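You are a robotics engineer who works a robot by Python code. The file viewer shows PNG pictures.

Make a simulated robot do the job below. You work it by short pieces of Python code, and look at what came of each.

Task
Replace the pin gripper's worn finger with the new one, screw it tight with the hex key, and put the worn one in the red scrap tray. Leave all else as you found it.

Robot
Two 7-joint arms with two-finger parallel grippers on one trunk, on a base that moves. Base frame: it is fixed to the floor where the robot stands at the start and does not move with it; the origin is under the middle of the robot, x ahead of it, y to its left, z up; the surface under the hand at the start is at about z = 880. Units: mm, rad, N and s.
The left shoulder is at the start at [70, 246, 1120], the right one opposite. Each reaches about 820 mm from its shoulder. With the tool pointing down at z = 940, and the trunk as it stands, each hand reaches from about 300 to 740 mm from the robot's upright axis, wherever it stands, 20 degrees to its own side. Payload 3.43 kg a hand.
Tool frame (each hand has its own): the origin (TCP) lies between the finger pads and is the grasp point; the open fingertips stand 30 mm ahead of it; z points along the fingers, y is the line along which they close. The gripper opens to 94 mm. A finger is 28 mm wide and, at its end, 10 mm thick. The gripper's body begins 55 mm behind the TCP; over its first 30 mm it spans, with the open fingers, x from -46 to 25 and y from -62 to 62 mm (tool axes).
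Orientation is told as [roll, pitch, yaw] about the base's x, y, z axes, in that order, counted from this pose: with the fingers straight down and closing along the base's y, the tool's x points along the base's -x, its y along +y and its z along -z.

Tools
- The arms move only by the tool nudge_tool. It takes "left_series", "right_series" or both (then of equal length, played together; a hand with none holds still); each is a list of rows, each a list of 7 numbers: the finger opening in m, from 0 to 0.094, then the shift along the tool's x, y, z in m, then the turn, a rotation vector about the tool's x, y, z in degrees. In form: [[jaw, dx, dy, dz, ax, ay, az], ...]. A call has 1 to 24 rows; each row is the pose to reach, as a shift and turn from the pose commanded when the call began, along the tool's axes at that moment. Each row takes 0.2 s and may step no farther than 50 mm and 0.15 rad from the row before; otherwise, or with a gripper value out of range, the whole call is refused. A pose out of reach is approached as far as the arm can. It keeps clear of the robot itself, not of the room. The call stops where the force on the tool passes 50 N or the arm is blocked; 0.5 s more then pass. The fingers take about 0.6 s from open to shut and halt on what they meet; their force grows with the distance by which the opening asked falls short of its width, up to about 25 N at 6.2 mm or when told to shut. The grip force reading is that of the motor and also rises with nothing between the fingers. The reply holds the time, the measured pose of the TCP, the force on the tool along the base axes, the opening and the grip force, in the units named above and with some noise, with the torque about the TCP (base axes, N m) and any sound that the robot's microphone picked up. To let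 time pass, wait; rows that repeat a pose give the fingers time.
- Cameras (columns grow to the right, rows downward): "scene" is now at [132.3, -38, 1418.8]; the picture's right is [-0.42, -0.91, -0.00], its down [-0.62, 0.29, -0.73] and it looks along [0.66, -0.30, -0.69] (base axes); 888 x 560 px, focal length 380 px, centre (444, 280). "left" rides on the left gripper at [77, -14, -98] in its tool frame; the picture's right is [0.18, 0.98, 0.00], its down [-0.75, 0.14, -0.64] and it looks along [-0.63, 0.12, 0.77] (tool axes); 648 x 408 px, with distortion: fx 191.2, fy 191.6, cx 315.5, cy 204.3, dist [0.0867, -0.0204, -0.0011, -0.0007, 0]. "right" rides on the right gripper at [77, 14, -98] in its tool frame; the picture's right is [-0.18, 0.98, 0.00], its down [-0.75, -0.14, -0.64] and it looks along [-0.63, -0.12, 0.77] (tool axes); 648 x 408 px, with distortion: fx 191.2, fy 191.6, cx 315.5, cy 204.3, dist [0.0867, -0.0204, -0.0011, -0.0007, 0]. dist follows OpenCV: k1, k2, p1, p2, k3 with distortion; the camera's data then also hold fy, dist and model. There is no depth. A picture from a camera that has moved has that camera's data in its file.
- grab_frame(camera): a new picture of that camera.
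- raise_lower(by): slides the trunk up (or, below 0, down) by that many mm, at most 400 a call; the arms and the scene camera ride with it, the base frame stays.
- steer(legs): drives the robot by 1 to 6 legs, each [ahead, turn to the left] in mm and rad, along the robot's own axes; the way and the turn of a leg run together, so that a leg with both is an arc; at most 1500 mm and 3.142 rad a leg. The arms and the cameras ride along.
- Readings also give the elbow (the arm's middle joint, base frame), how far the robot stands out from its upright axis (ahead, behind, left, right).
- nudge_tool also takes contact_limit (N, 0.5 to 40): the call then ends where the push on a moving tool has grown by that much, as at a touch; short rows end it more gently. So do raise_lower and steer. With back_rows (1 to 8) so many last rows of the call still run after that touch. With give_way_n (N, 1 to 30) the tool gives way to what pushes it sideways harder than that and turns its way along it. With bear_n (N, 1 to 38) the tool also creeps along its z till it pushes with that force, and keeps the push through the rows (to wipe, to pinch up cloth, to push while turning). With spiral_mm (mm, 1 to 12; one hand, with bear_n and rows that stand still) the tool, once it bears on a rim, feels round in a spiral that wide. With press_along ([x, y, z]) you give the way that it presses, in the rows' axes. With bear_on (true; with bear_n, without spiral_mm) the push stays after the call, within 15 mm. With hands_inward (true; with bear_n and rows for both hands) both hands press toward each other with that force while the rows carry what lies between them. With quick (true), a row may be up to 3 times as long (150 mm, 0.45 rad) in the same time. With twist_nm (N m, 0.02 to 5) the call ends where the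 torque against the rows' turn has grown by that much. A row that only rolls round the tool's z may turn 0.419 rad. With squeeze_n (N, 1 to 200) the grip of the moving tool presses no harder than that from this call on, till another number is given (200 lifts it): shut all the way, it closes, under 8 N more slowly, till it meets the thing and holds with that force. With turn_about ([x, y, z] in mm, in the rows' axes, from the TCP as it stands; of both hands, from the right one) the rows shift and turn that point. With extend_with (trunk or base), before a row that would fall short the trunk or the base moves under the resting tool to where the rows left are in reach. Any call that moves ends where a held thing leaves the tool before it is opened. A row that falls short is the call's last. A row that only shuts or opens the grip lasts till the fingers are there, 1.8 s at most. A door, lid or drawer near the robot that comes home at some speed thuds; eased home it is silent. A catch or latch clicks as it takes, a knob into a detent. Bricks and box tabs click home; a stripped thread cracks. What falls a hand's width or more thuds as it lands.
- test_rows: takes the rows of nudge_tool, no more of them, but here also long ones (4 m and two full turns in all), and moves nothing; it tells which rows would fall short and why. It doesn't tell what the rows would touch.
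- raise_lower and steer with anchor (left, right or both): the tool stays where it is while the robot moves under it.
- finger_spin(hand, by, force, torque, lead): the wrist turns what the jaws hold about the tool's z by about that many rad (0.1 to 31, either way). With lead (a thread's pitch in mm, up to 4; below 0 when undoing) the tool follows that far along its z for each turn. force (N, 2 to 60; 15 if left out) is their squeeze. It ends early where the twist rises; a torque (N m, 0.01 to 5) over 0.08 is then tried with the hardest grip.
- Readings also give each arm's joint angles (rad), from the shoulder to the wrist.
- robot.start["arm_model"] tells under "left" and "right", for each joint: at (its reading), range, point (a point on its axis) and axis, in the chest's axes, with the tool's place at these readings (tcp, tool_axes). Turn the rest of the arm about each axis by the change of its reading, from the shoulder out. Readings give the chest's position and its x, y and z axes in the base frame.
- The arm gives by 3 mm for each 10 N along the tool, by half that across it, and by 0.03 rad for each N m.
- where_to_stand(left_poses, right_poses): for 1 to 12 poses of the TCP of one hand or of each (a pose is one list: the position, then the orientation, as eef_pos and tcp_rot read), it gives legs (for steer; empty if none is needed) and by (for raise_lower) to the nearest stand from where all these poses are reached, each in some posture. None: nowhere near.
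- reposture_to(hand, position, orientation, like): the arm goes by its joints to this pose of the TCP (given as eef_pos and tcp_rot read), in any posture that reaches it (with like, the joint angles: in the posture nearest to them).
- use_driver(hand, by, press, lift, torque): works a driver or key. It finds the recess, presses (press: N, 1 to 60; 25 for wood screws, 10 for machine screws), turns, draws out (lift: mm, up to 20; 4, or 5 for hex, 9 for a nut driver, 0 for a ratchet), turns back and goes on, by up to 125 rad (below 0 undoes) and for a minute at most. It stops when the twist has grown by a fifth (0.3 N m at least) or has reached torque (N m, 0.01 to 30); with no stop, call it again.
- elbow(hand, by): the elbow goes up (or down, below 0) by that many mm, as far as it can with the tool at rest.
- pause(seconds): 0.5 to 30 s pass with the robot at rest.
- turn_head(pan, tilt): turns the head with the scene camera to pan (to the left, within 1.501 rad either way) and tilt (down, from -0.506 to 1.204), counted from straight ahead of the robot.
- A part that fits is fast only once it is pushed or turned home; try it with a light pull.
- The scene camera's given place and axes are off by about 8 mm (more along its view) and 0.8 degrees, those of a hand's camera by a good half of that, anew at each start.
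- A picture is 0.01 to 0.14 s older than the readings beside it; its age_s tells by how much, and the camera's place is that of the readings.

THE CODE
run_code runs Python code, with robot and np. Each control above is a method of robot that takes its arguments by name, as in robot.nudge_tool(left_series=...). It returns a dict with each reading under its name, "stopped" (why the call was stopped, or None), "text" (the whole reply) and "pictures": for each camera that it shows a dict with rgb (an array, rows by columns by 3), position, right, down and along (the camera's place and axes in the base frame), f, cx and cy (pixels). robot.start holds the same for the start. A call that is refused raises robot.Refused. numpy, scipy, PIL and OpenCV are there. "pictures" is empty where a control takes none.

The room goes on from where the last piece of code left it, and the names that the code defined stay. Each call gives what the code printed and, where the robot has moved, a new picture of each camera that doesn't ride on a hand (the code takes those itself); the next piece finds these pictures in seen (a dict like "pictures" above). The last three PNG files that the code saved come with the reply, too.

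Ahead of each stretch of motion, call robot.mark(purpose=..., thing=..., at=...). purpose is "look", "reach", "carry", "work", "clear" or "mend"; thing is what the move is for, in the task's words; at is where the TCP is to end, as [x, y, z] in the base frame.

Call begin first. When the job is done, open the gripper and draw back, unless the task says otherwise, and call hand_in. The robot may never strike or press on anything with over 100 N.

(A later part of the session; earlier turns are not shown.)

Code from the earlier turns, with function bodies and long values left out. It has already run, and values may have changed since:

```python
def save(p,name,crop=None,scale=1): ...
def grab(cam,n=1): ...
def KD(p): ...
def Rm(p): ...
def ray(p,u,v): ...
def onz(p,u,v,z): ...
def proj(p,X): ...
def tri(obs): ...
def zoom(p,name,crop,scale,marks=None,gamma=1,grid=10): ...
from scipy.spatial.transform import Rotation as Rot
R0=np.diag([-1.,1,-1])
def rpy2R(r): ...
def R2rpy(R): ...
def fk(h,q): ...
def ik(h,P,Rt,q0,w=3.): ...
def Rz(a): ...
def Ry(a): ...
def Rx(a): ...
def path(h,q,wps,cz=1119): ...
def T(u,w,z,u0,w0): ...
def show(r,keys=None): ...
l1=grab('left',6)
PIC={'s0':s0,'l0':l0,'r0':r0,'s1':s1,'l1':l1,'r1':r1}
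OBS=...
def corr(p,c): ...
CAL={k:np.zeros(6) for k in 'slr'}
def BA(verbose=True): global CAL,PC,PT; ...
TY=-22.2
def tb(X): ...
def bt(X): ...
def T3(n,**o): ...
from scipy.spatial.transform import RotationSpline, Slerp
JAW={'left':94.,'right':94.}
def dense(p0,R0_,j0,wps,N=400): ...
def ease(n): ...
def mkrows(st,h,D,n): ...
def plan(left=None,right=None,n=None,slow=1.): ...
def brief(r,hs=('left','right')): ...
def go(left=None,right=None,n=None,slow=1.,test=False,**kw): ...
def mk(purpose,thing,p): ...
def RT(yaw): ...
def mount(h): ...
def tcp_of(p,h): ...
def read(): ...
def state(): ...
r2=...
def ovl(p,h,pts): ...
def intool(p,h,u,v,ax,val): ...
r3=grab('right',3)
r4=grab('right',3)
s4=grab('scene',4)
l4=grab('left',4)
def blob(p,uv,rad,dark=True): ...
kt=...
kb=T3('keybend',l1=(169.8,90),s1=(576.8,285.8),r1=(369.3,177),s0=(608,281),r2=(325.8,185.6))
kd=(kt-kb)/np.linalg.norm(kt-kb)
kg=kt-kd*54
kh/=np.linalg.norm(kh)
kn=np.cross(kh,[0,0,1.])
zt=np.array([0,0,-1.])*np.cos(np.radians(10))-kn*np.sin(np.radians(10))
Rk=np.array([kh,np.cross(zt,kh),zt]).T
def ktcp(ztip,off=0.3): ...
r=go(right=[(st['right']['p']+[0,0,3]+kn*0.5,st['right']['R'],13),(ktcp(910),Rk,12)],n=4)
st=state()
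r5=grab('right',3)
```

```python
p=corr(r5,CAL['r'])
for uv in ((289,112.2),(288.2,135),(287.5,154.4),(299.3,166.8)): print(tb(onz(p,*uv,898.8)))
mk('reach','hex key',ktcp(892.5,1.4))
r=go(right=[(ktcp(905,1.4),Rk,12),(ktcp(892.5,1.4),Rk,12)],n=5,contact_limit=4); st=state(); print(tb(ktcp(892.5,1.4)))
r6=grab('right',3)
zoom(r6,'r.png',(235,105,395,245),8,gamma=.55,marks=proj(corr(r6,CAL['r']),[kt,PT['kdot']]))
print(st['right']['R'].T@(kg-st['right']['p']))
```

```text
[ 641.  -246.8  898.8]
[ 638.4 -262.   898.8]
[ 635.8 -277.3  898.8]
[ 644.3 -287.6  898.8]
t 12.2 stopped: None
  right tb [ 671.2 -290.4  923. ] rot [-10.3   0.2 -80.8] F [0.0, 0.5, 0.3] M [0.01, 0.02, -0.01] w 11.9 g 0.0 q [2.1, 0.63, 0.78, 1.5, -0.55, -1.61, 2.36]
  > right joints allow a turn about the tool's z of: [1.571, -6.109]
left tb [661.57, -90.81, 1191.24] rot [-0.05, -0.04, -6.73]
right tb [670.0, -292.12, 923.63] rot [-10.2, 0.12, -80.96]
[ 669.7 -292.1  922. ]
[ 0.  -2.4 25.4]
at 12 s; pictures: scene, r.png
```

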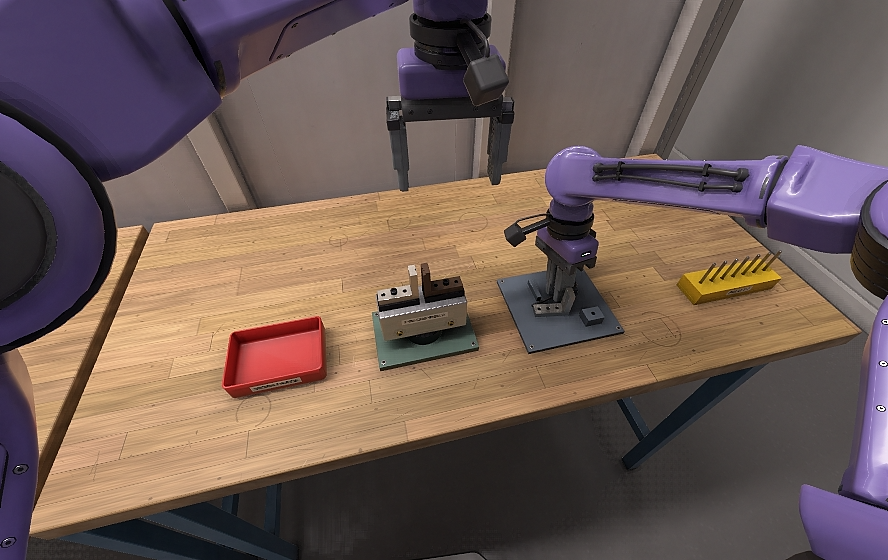

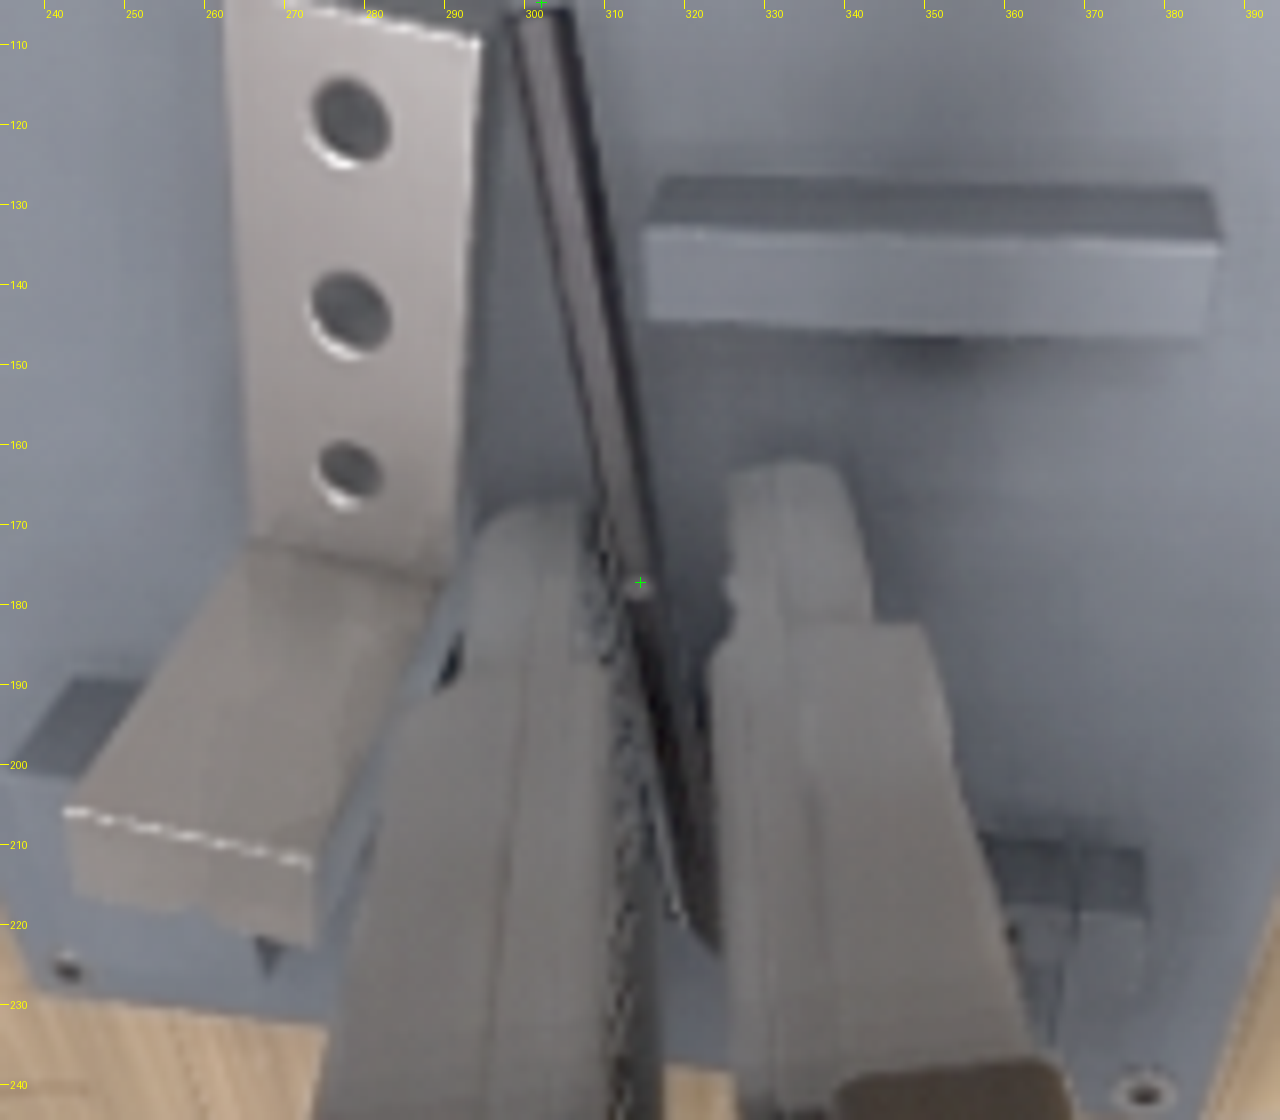

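```python
r=robot.nudge_tool(right_series=[[0.008,0,-0.0012,0.0018,0,0,0],[0.0,0,-0.0012,0.0018,0,0,0],[0.0,0,-0.0012,0.0018,0,0,0]]); JAW['right']=0; brief(r,['right'])
st=state(); r7=grab('right',3)
zoom(r7,'r.png',(235,95,395,245),7,gamma=.55,marks=proj(corr(r7,CAL['r']),[kt,PT['kdot']]))
KEYGRASP=dict(st['right'])
if 2<r['right_grip_width']<7:
    up=st['right']['p']+[0,0,75]+kn*8
    mk('carry','hex key',up)
    r=go(right=[(st['right']['p']+[0,0,12]+kn*1,Rk,0),(up,Rk,0)],n=5); st=state()
    r8=grab('right',3); s8=grab('scene',3); l8=grab('left',3)
    zoom(r8,'r2.png',(235,95,395,245),7,gamma=.55)
    zoom(s8,'s.png',(490,200,640,350),7,gamma=.6)
```

```text
t 12.9 stopped: None
  right tb [ 670.9 -290.   922.8] rot [-10.3   0.2 -80.8] F [0.8, 0.0, 4.5] M [-0.09, 0.02, 0.03] w 4.8 g 24.9 q [2.09, 0.63, 0.78, 1.5, -0.55, -1.61, 2.36]
  > right joints allow a turn about the tool's z of: [1.571, -6.109]
left tb [661.31, -90.41, 1191.35] rot [-0.06, -0.05, -6.74]
right tb [670.01, -292.3, 922.26] rot [-10.2, 0.1, -80.92]
t 14.4 stopped: None
  right tb [ 678.1 -290.4  996.9] rot [ -9.8   0.  -80.8] F [0.2, -0.1, -0.2] M [-0.01, -0.02, 0.01] w 4.8 g 24.8 q [2.22, 0.61, 0.79, 1.45, -0.39, -1.78, 2.39]
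  > right joints allow a turn about the tool's z of: [1.396, -6.283]
left tb [661.72, -90.94, 1191.12] rot [-0.04, -0.02, -6.74]
right tb [677.53, -292.26, 995.11] rot [-9.87, -0.08, -80.92]
at 14 s; pictures: scene, r.png, r2.png, s.png
```

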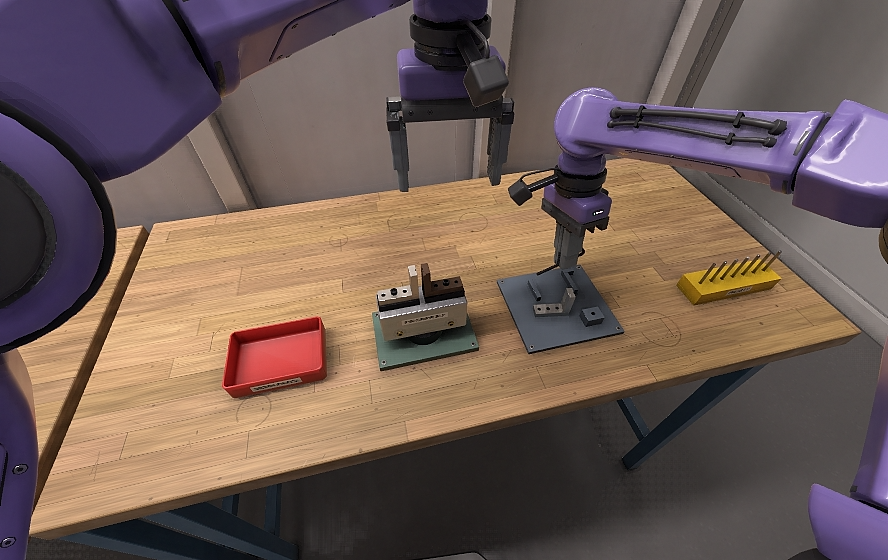

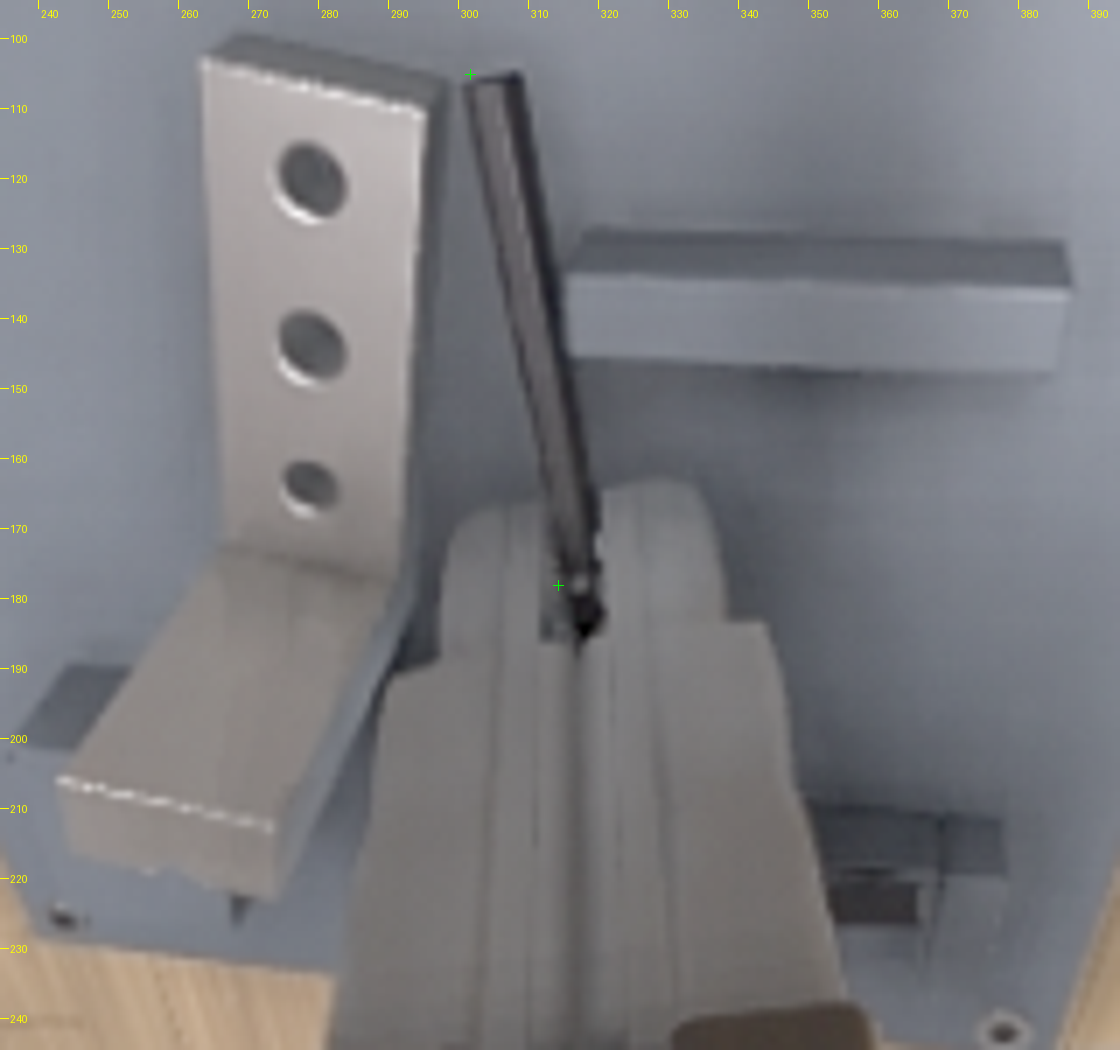

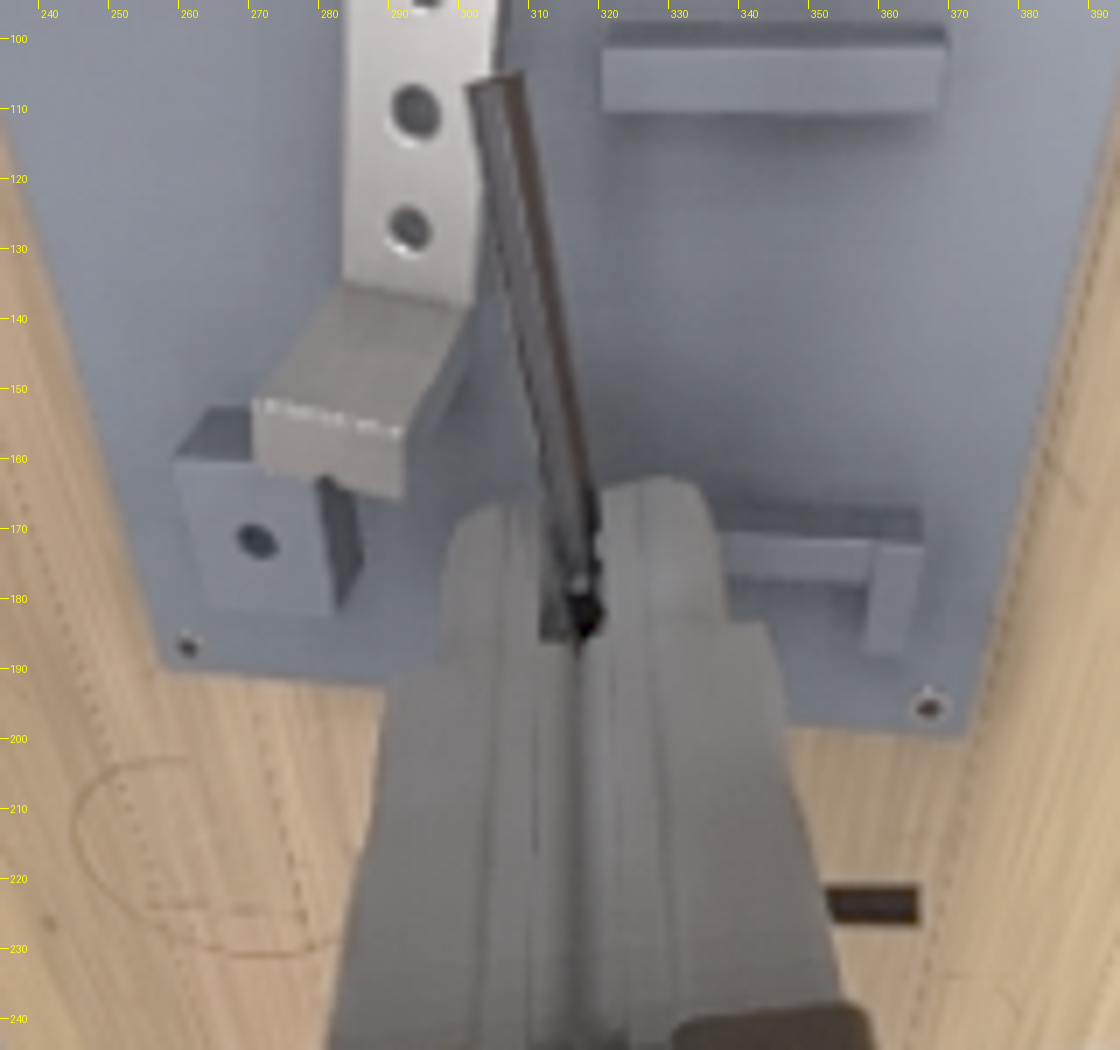

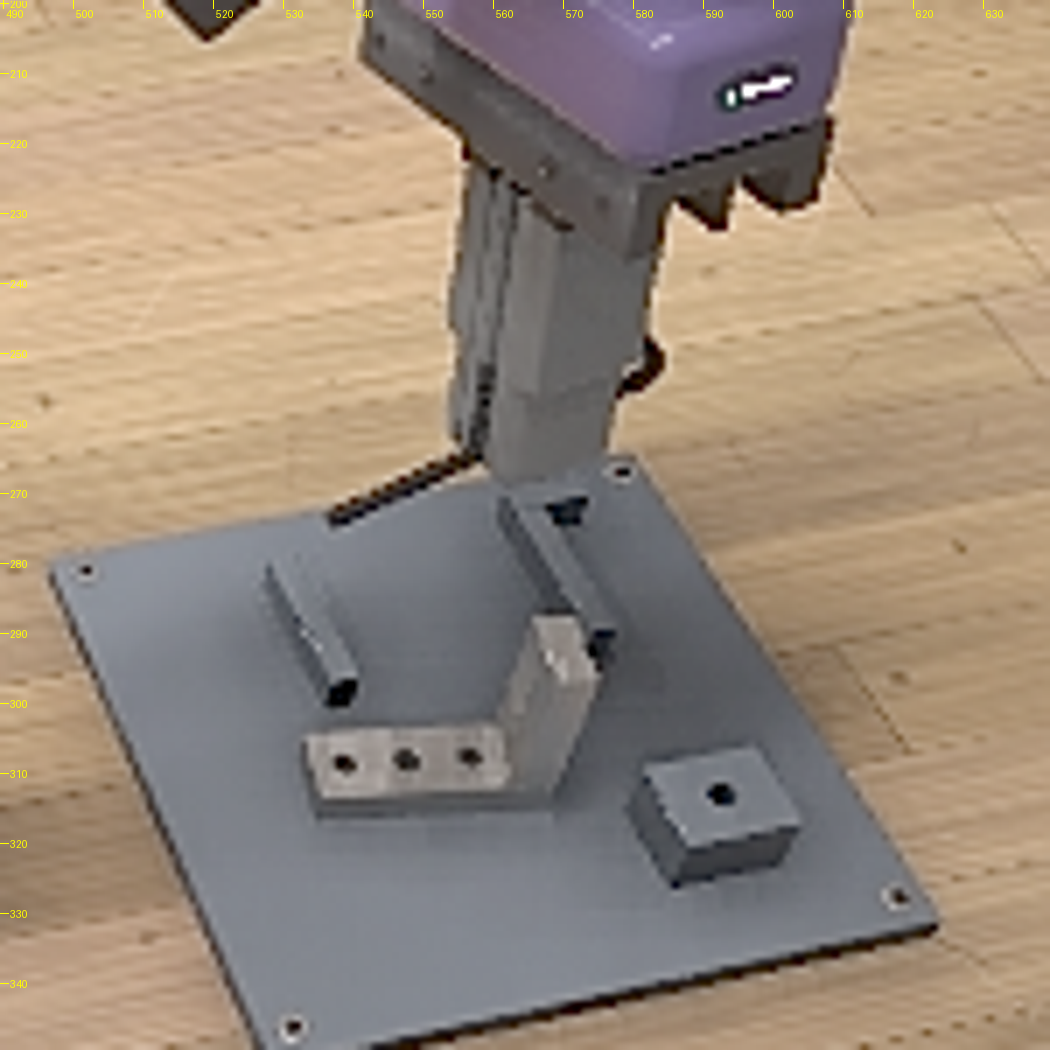

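```python
P0,Rg=KEYGRASP['p'],KEYGRASP['R']
tip_t=Rg.T@(kt-P0); bend_t=Rg.T@(kb-P0); print(tip_t,bend_t)
tip_t[1]=0; bend_t[1]=0
ax=(tip_t-bend_t)/np.linalg.norm(tip_t-bend_t); e1=np.array([0,1.,0]); e2=np.cross(ax,e1)
print(ovl(r8,'right',[tip_t,bend_t]))
for ang in (0,10,20,30,40):
    sd=e1*np.cos(np.radians(ang))-e2*np.sin(np.radians(ang))
    print(ang,sd,ovl(r8,'right',[bend_t+33.8*sd]))
P,R=tcp_of(r8,'right')
sd=e1*np.cos(np.radians(30))-e2*np.sin(np.radians(30))
W=[P+R@x for x in (tip_t,bend_t,bend_t+33.8*sd)]
m=proj(corr(l8,CAL['l']),W); print(m)
zoom(l8,'l.png',(90,30,230,150),8,gamma=.6,marks=m)
zoom(s8,'s.png',(520,225,600,285),14,gamma=.6,marks=proj(corr(s8,CAL['s']),W))
```

```text
[53.6 -1.5 31.8] [-37.5  -3.5  18.6]
[[304.1 104.7]
 [326.6 223.4]]
0 [0. 1. 0.] [[366.2 218.4]]
10 [ 0.   1.  -0.2] [[367.  222.7]]
20 [ 0.   0.9 -0.3] [[366.5 227.3]]
30 [ 0.1  0.9 -0.5] [[364.6 232.1]]
40 [ 0.1  0.8 -0.6] [[361.3 236.8]]
[[211.9 100.7]
 [145.8 109.3]
 [157.4 134.5]]
at 14 s; pictures: l.png, s.png
```

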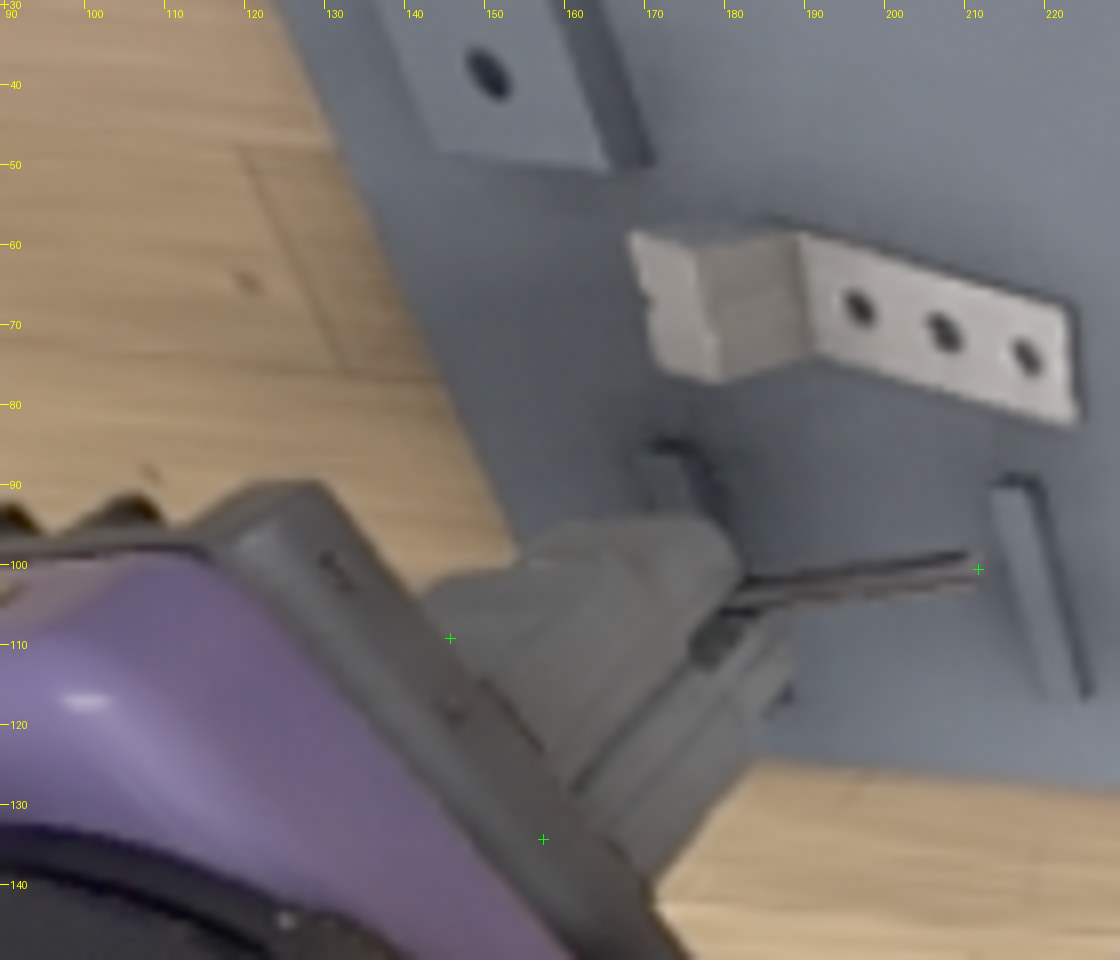

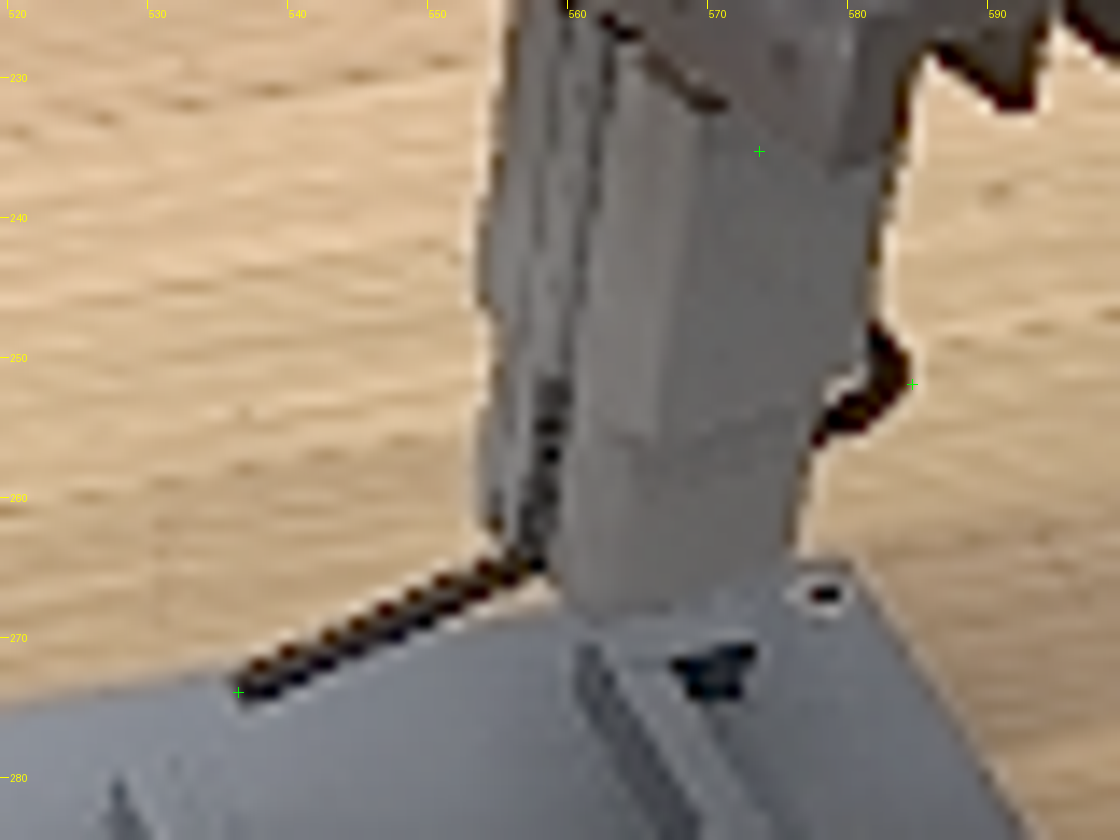

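```python
tip_t=np.array([53,0,31.6]); bend_t=np.array([-37.5,0,18.6])
ax=(tip_t-bend_t)/np.linalg.norm(tip_t-bend_t); e2=np.cross(ax,e1)
sd=e1*np.cos(np.radians(11.5))-e2*np.sin(np.radians(11.5))
KR=np.array([sd,np.cross(ax,sd),ax]).T   # key frame in right tool
def box(x,y,z,s=6):
    g=[np.linspace(a,b,max(2,int(abs(b-a)/s)+1)) for a,b in (x,y,z)]
    X=np.stack(np.meshgrid(*g,indexing='ij'),-1); m=np.ones(X.shape[:3],bool); m[1:-1,1:-1,1:-1]=False; return X[m]
def cloud(h,w):
    s=-1 if h=='left' else 1; o=[]
    for g in (1,-1): o+=[box((-14,14),(g*w/2,g*(w/2+10)),(0,30),2.5),box((-15,15),(g*w/2,g*(w/2+15)),(-55,0),4)]
    o+=[box((-46,25),(-62,62),(-85,-55)),box((-45,45),(-50,50),(-240,-85),10),box((40,105),(s*14-22,s*14+22),(-135,-88))]
    return np.vstack(o)
from scipy.spatial import cKDTree
def poses(st,h,rows): return [(st[h]['p']+st[h]['R']@np.array(x[1:4])*1000,st[h]['R']@Rot.from_rotvec(x[4:],degrees=True).as_matrix(),x[0]*1000) for x in rows]
def clear(a):
    st=read(); n=len(list(a.values())[0]); ps={h:(poses(st,h,a[h+'_series']) if h+'_series' in a else [(st[h]['p'],st[h]['R'],JAW[h])]*n) for h in st}
    out=[]
    for (pl,Rl,wl),(pr,Rr,wr) in zip(ps['left'],ps['right']):
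        out.append(round(cKDTree(cloud('left',wl)@Rl.T+pl).query(cloud('right',wr)@Rr.T+pr)[0].min()))
    return out
HR=(bt([600,-135,1125]),Rz(TY+45)@Ry(-50)@R0)
def leftfor(P,R,back=0,depth=18,off=6):
    RL=R@KR; return P+R@bend_t+RL@np.array([off,0,-(30-depth)-back]),RL
pl,RL=leftfor(*HR,back=40); print(tb(pl),np.degrees(R2rpy(Rz(-TY)@RL)))
wpR=[(bt([640,-250,1070]),Rz(TY-25)@Ry(-15)@R0,0),(HR[0],HR[1],0)]
wpL=[(pl,RL,22)]
a=plan(left=wpL,right=wpR); print(len(a['left_series']),robot.test_rows(**a)['text'],clear(a))
```

```text
[ 641.6  -85.1 1186.6] [-31.3   6.  -35.2]
18 every row is in reach [44, 32, 22, 21, 33, 36, 45, 48, 46, 42, 33, 28, 27, 30, 39, 45, 43, 41]
at 14 s; pictures: scene
```

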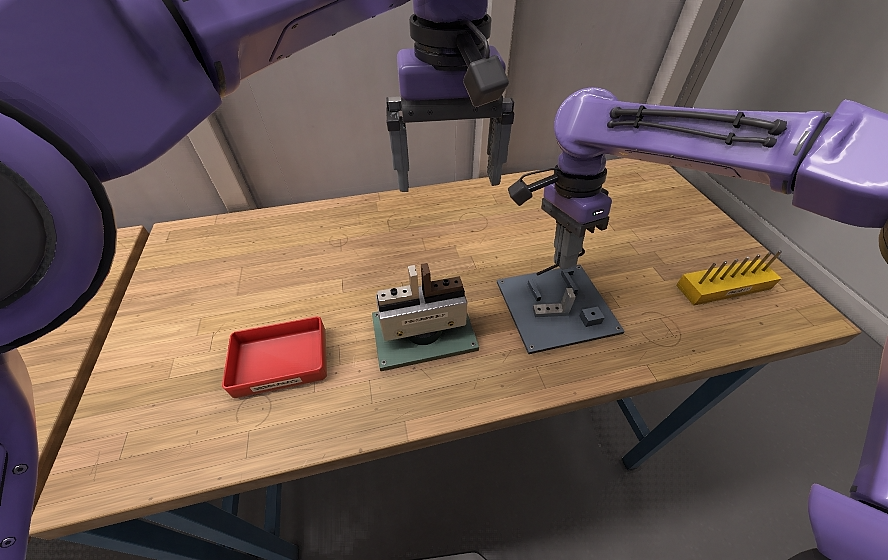

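```python
wpR=[(bt([640,-280,1045]),Rz(TY-25)@Ry(-12)@R0,0),(bt([612,-200,1100]),Rz(TY+20)@Ry(-38)@R0,0),(HR[0],HR[1],0)]
stL=read()['left']
Rm_=Slerp([0,1],Rot.from_matrix([stL['R'],RL]))(0.35).as_matrix()
wpL=[(bt([655,-78,1192]),Rm_,35),(pl,RL,22)]
a=plan(left=wpL,right=wpR); t=robot.test_rows(**a)['text']; c=clear(a); print(len(a['left_series']),t,c)
if 'every row' in t and min(c)>=30:
    mk('carry','hex key',HR[0]); r=go(left=wpL,right=wpR); st=state()
    r9=grab('right',3); s9=grab('scene',3); l9=grab('left',3)
    P,R=st['right']['p'],st['right']['R']; W=[P+R@x for x in (tip_t,bend_t,bend_t+33.8*sd)]
    zoom(l9,'l.png',(200,60,440,260),5,gamma=.6,marks=proj(corr(l9,CAL['l']),W))
    save(r9,'r.png',None,2)
```

```text
18 every row is in reach [50, 48, 49, 57, 61, 69, 80, 96, 100, 90, 75, 60, 51, 45, 46, 50, 46, 41]
t 18.7 stopped: None
  left tb [ 642.7  -85.4 1185.4] rot [-31.2   6.  -35.4] F [0.7, 0.1, 0.3] M [0.0, 0.05, 0.01] w 22.0 g 0.1 q [2.31, 0.08, 1.04, 1.04, 0.44, -1.91, 0.94]
  right tb [ 598.8 -133.9 1127.2] rot [  0.1 -50.3  44.9] F [-0.1, 0.3, 0.2] M [-0.01, -0.01, 0.0] w 4.8 g 25.2 q [2.2, 1.19, 1.36, 2.3, -1.1, -0.98, 0.54]
  > left joints allow a turn about the tool's z of: [5.061, -2.269]
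  > right joints allow a turn about the tool's z of: [2.793, -3.665]
left tb [642.21, -84.2, 1186.88] rot [-31.25, 6.1, -35.4]
right tb [599.47, -134.84, 1126.88] rot [0.13, -50.18, 44.93]
at 19 s; pictures: scene, l.png, r.png
```

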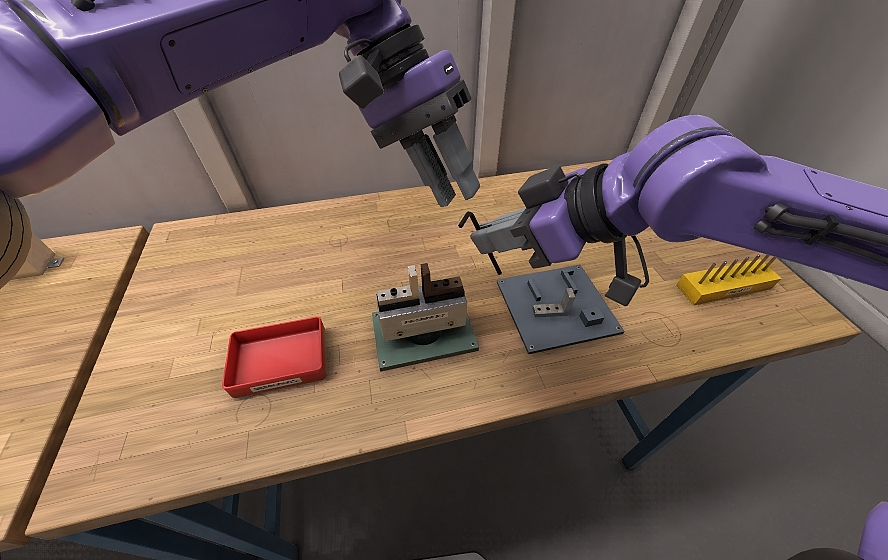

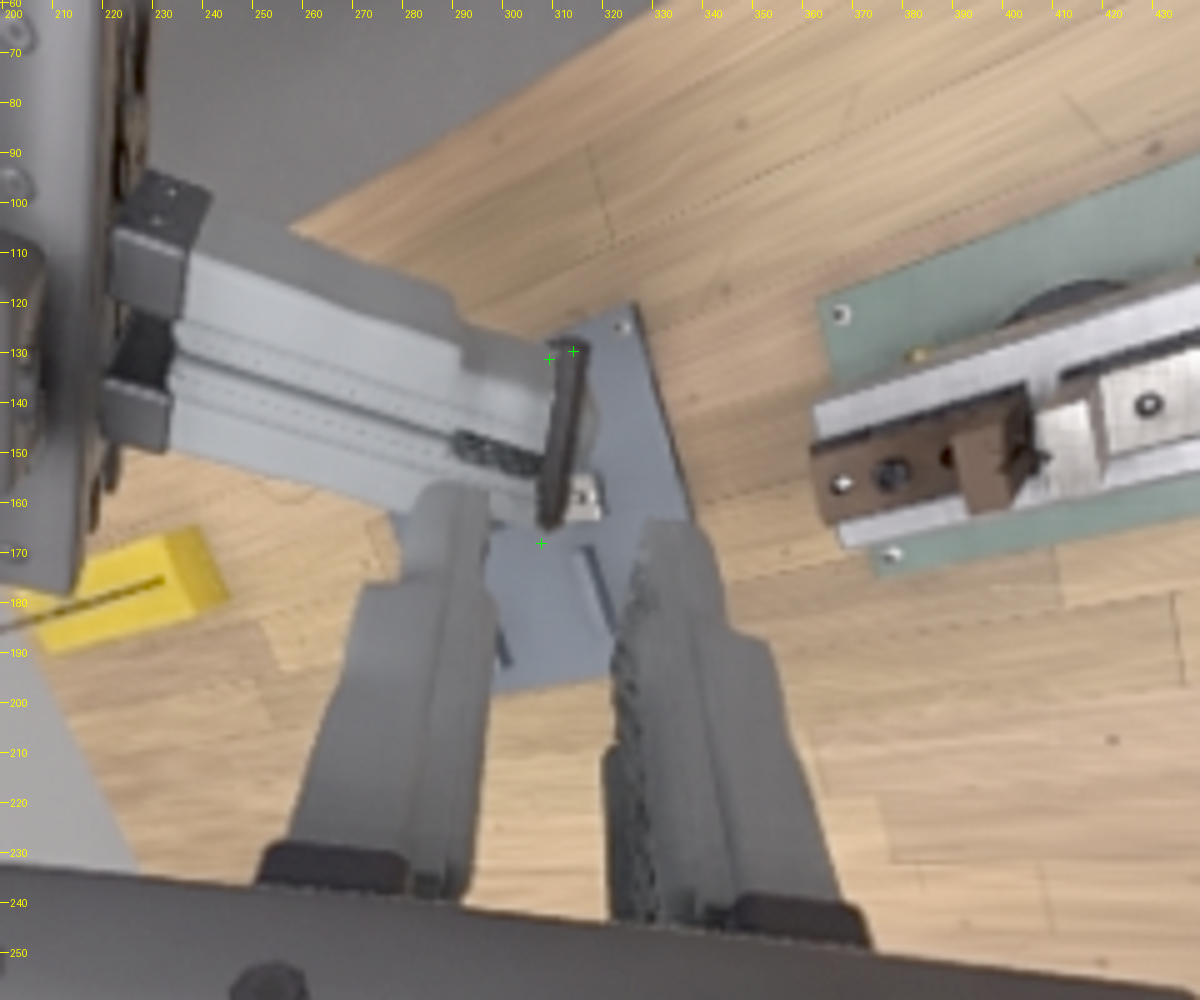

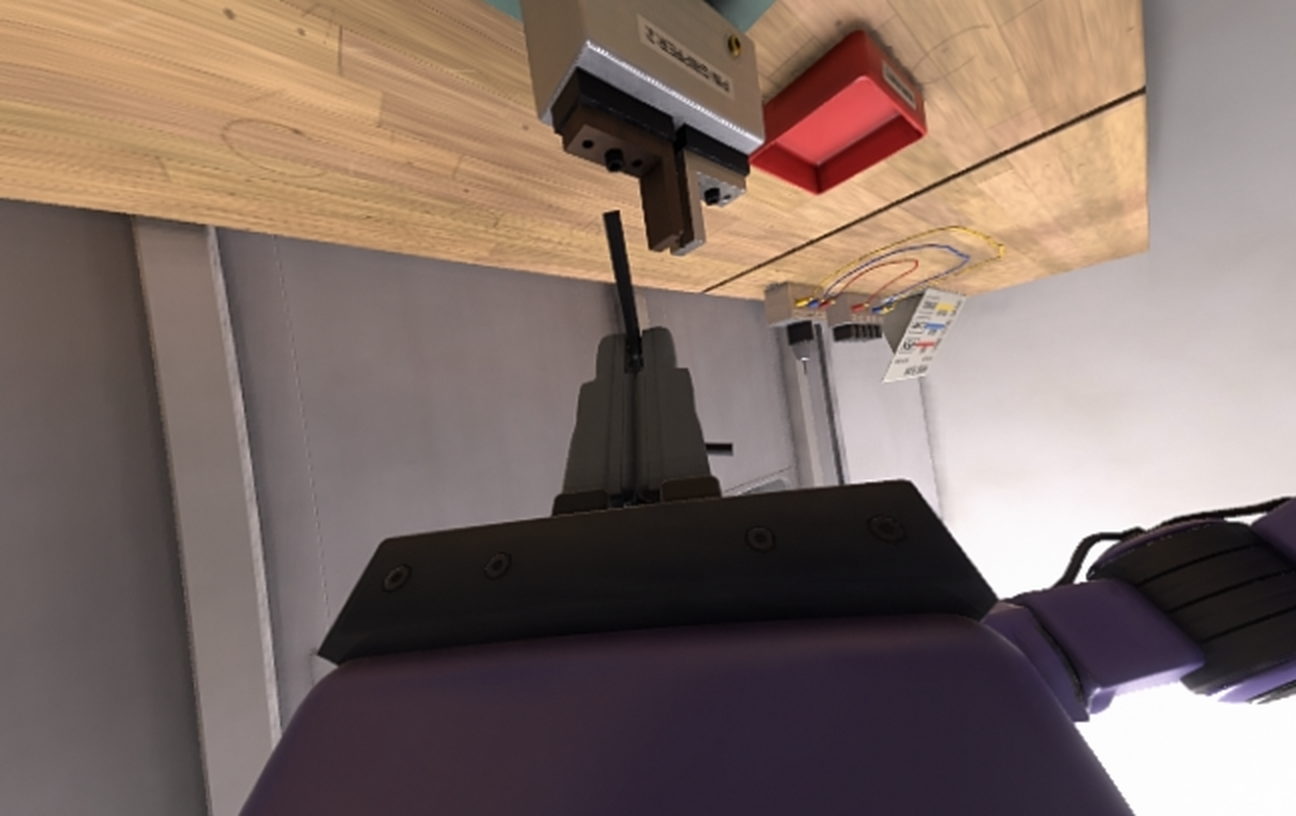

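```python
ns=['screwW','screwG','w1','w3','greenNR','greenFR','greenNL','plateNL']
zoom(l9,'l.png',(300,95,490,185),7,gamma=.6,marks=proj(corr(l9,CAL['l']),[PT[n] for n in ns]))
zoom(r9,'r.png',(270,50,390,135),11,gamma=.5,marks=proj(corr(r9,CAL['r']),[PT[n] for n in ns[:4]]))
zoom(s9,'s.png',(420,165,540,285),9,gamma=.6,marks=proj(corr(s9,CAL['s']),W))
print(proj(corr(l9,CAL['l']),[PT[n] for n in ns])); print(proj(corr(r9,CAL['r']),[PT[n] for n in ns[:4]]))
```

```text
[[376.6 155.2]
 [443.4 137.8]
 [366.7 157.4]
 [388.8 151.8]
 [367.3 123.4]
 [377.3 171.9]
 [468.6  85.8]
 [323.4 125.9]]
[[308.4  81.1]
 [357.4  98.8]
 [294.6  71.7]
 [319.4  81.4]]
at 19 s; pictures: l.png, r.png, s.png
```

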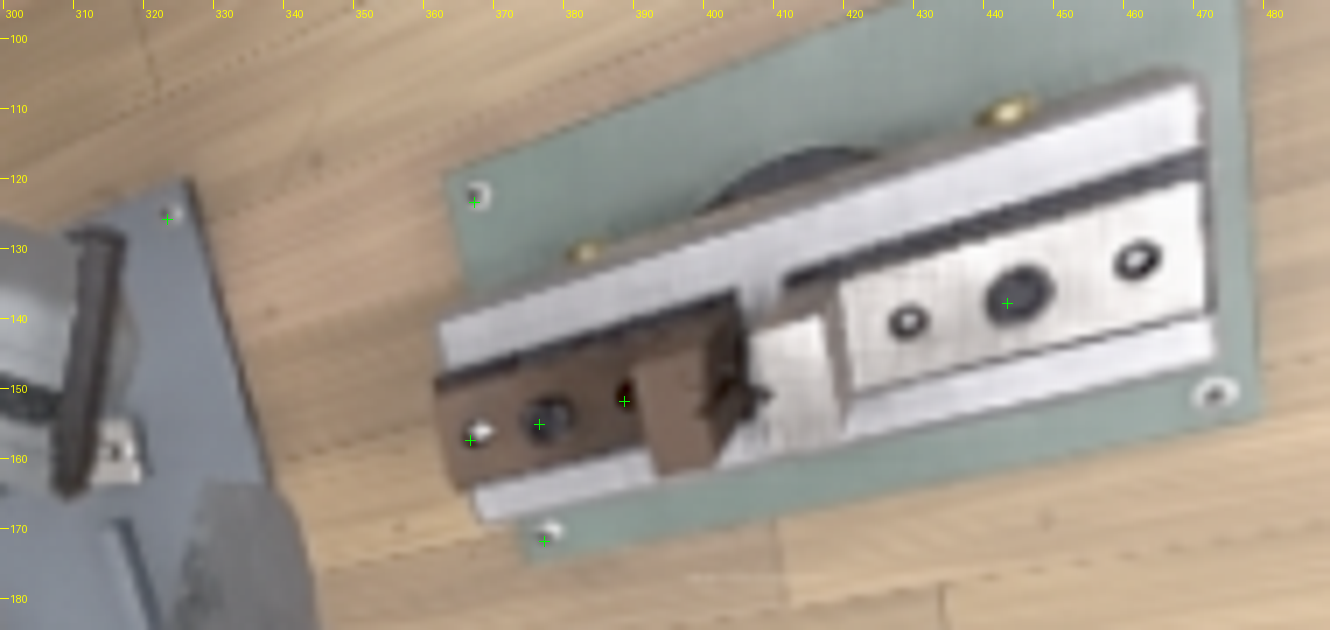

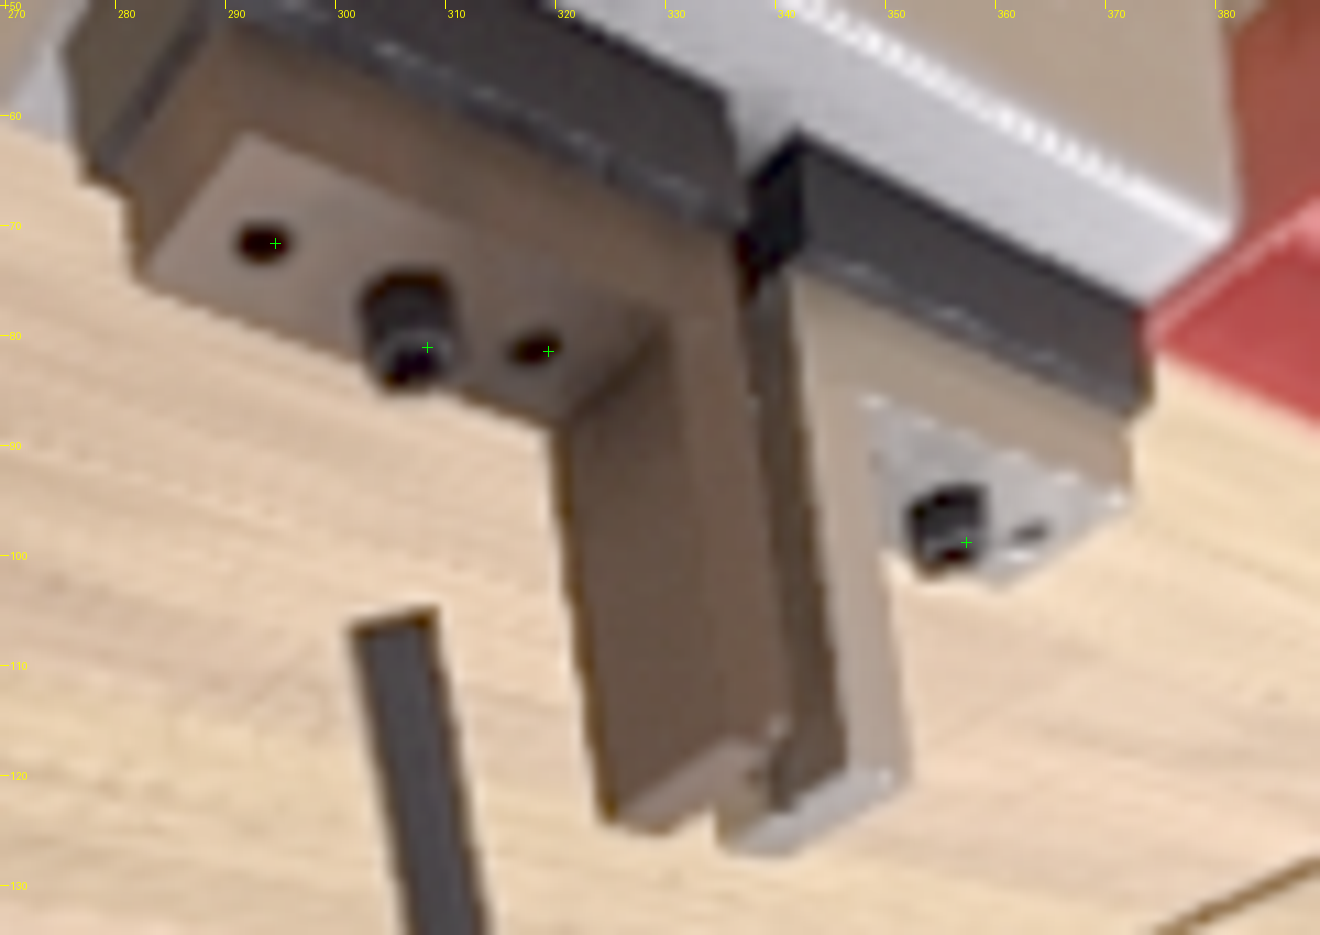

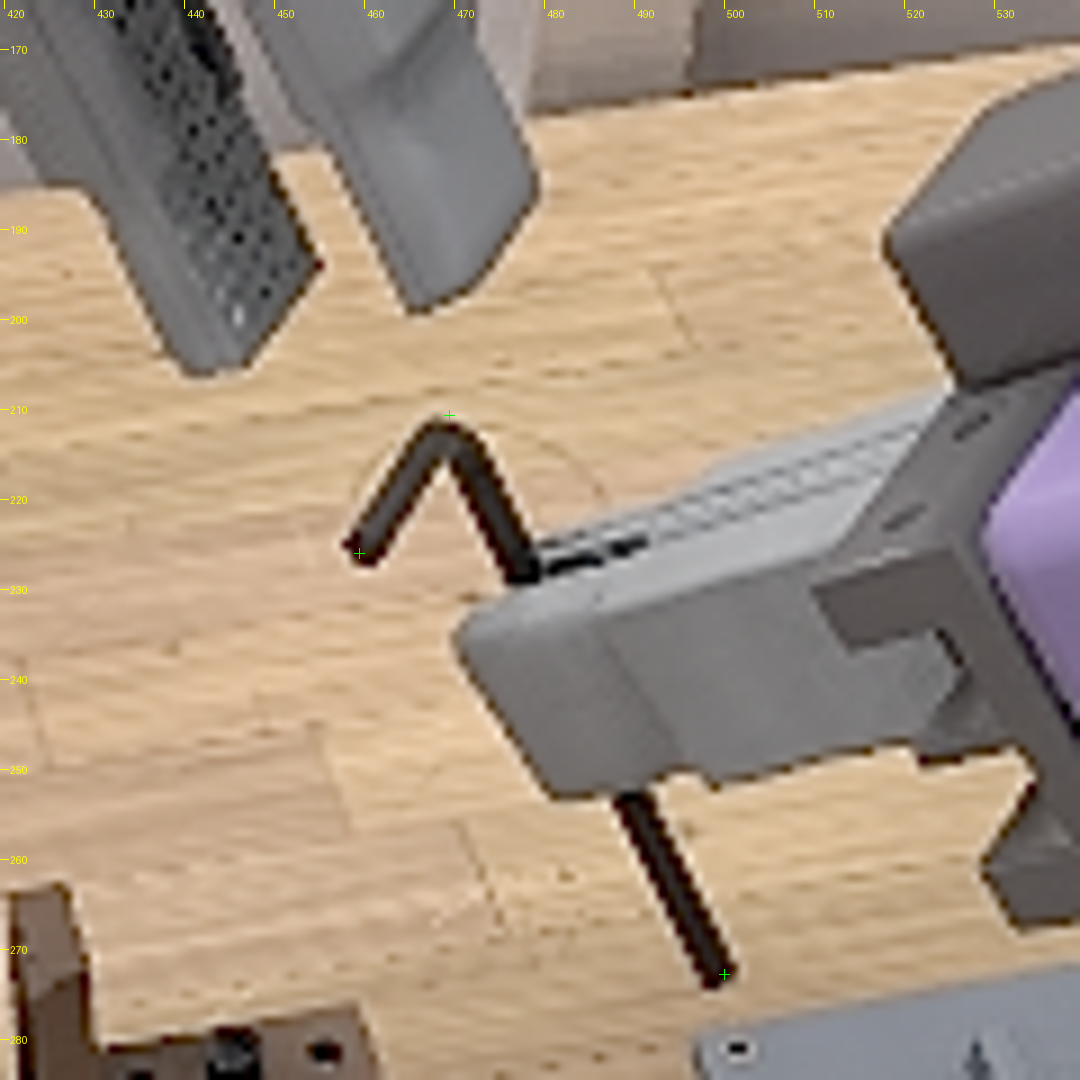

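```python
PIC.update(l9=l9,r9=r9)
for n,uv in dict(screwW=(378.2,154.2),screwG=(445.3,136.7),w1=(367.6,156.3),greenNR=(367.5,122.4),greenFR=(377.6,170.6),greenFL=(473,150.8),plateNL=(323.8,125)).items(): OBS[n]['l9']=uv
for n,uv in dict(screwW=(306.6,82.6),screwG=(355.2,100.3),w1=(293.3,71.7),w3=(318,81.3)).items(): OBS[n]['r9']=uv
zoom(l9,'l.png',(265,120,365,210),12,gamma=.7)
zoom(l1,'l2.png',(215,135,410,215),7,gamma=.7)
BA()
print(tb(PT['screwW']),tb(PT['w1']),tb(PT['w3']),tb(PT['block']))
print(intool(r2,'right',337.8,161.5,0,14),intool(r2,'right',295.3,168.8,0,14))
print(intool(l9,'left',297,157.5,0,14),intool(l9,'left',329.3,163.5,0,14))
```

```text
s [-3.9  1.7 -9.7  7.7 -0.6  3.7] +- [1.7 2.  1.3 2.9 2.5 2. ]
l [ 2.1  1.7 -2.5  0.3  3.3 14.1] +- [1.1 1.  0.8 2.2 1.9 1.9]
r [-2.2 -3.3 -2.9  0.1 -1.5  1.3] +- [0.6 1.2 0.7 2.2 1.9 1.7]
plateNL [ 457.4 -413.3  889.4] +- [0.5 0.5 1.3]
plateNR [ 398.5 -555.4  889.5] +- [0.5 0.5 1.3]
plateFL [ 590.1 -467.7  890.8] +- [0.7 0.6 1.4]
plateFR [ 531.7 -610.8  889.3] +- [0.7 0.8 1.4]
block [ 437.7 -531.3  906.4] +- [0.5 0.5 1.3]
nf1 [ 469.1 -448.4  898.1] +- [0.5 0.5 1.3]
nf2 [ 465.2 -463.4  898.4] +- [0.5 0.5 1.3]
nf3 [ 461.3 -478.4  898.4] +- [0.5 0.5 1.3]
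screwW [ 571.  -325.  1001.8] +- [0.6 0.7 1.1]
screwG [ 600.1 -254.  1002.2] +- [0.6 0.7 1.1]
w1 [ 565.  -339.4  997. ] +- [0.6 0.6 1.1]
w3 [ 577.  -310.6  997. ] +- [0.6 0.7 1.1]
greenNR [ 515.1 -338.5  893.7] +- [0.5 0.6 1.3]
greenNL [ 569.9 -205.3  894.3] +- [0.7 0.8 1.4]
greenFR [ 601.6 -374.3  895. ] +- [0.8 0.7 1.5]
greenFL [ 655.9 -241.2  895.1] +- [1.  0.9 1.7]
m1 [ 498.2 -469.3  898.9] +- [0.5 0.6 1.5]
m2 [ 490.6 -482.8  898.7] +- [0.5 0.6 1.5]
m3 [ 482.7 -496.6  898.3] +- [0.6 0.6 1.5]
kdot [ 505.3 -515.8  899.9] +- [0.6 1.  2.1]
s0 rms 0.11 {}
l0 rms 0.18 {}
r0 rms 0.11 {}
s1 rms 0.13 {}
l1 rms 0.16 {}
r1 rms 0.11 {}
r2 rms 0.11 {}
r4 rms 0.10 {}
s4 rms 0.06 {}
l4 rms 0.10 {}
l9 rms 0.21 {}
r9 rms 0.42 {}
[ 651.4  -85.2 1001.8] [ 651.4 -100.8  997. ] [651.6 -69.5 997. ] [ 606.  -326.5  906.4]
[14.  16.6 28.3] [ 14.  -15.2  28.2]
[ 14.  -12.9  25.3] [14.  10.6 24. ]
at 19 s; pictures: l.png, l2.png
```

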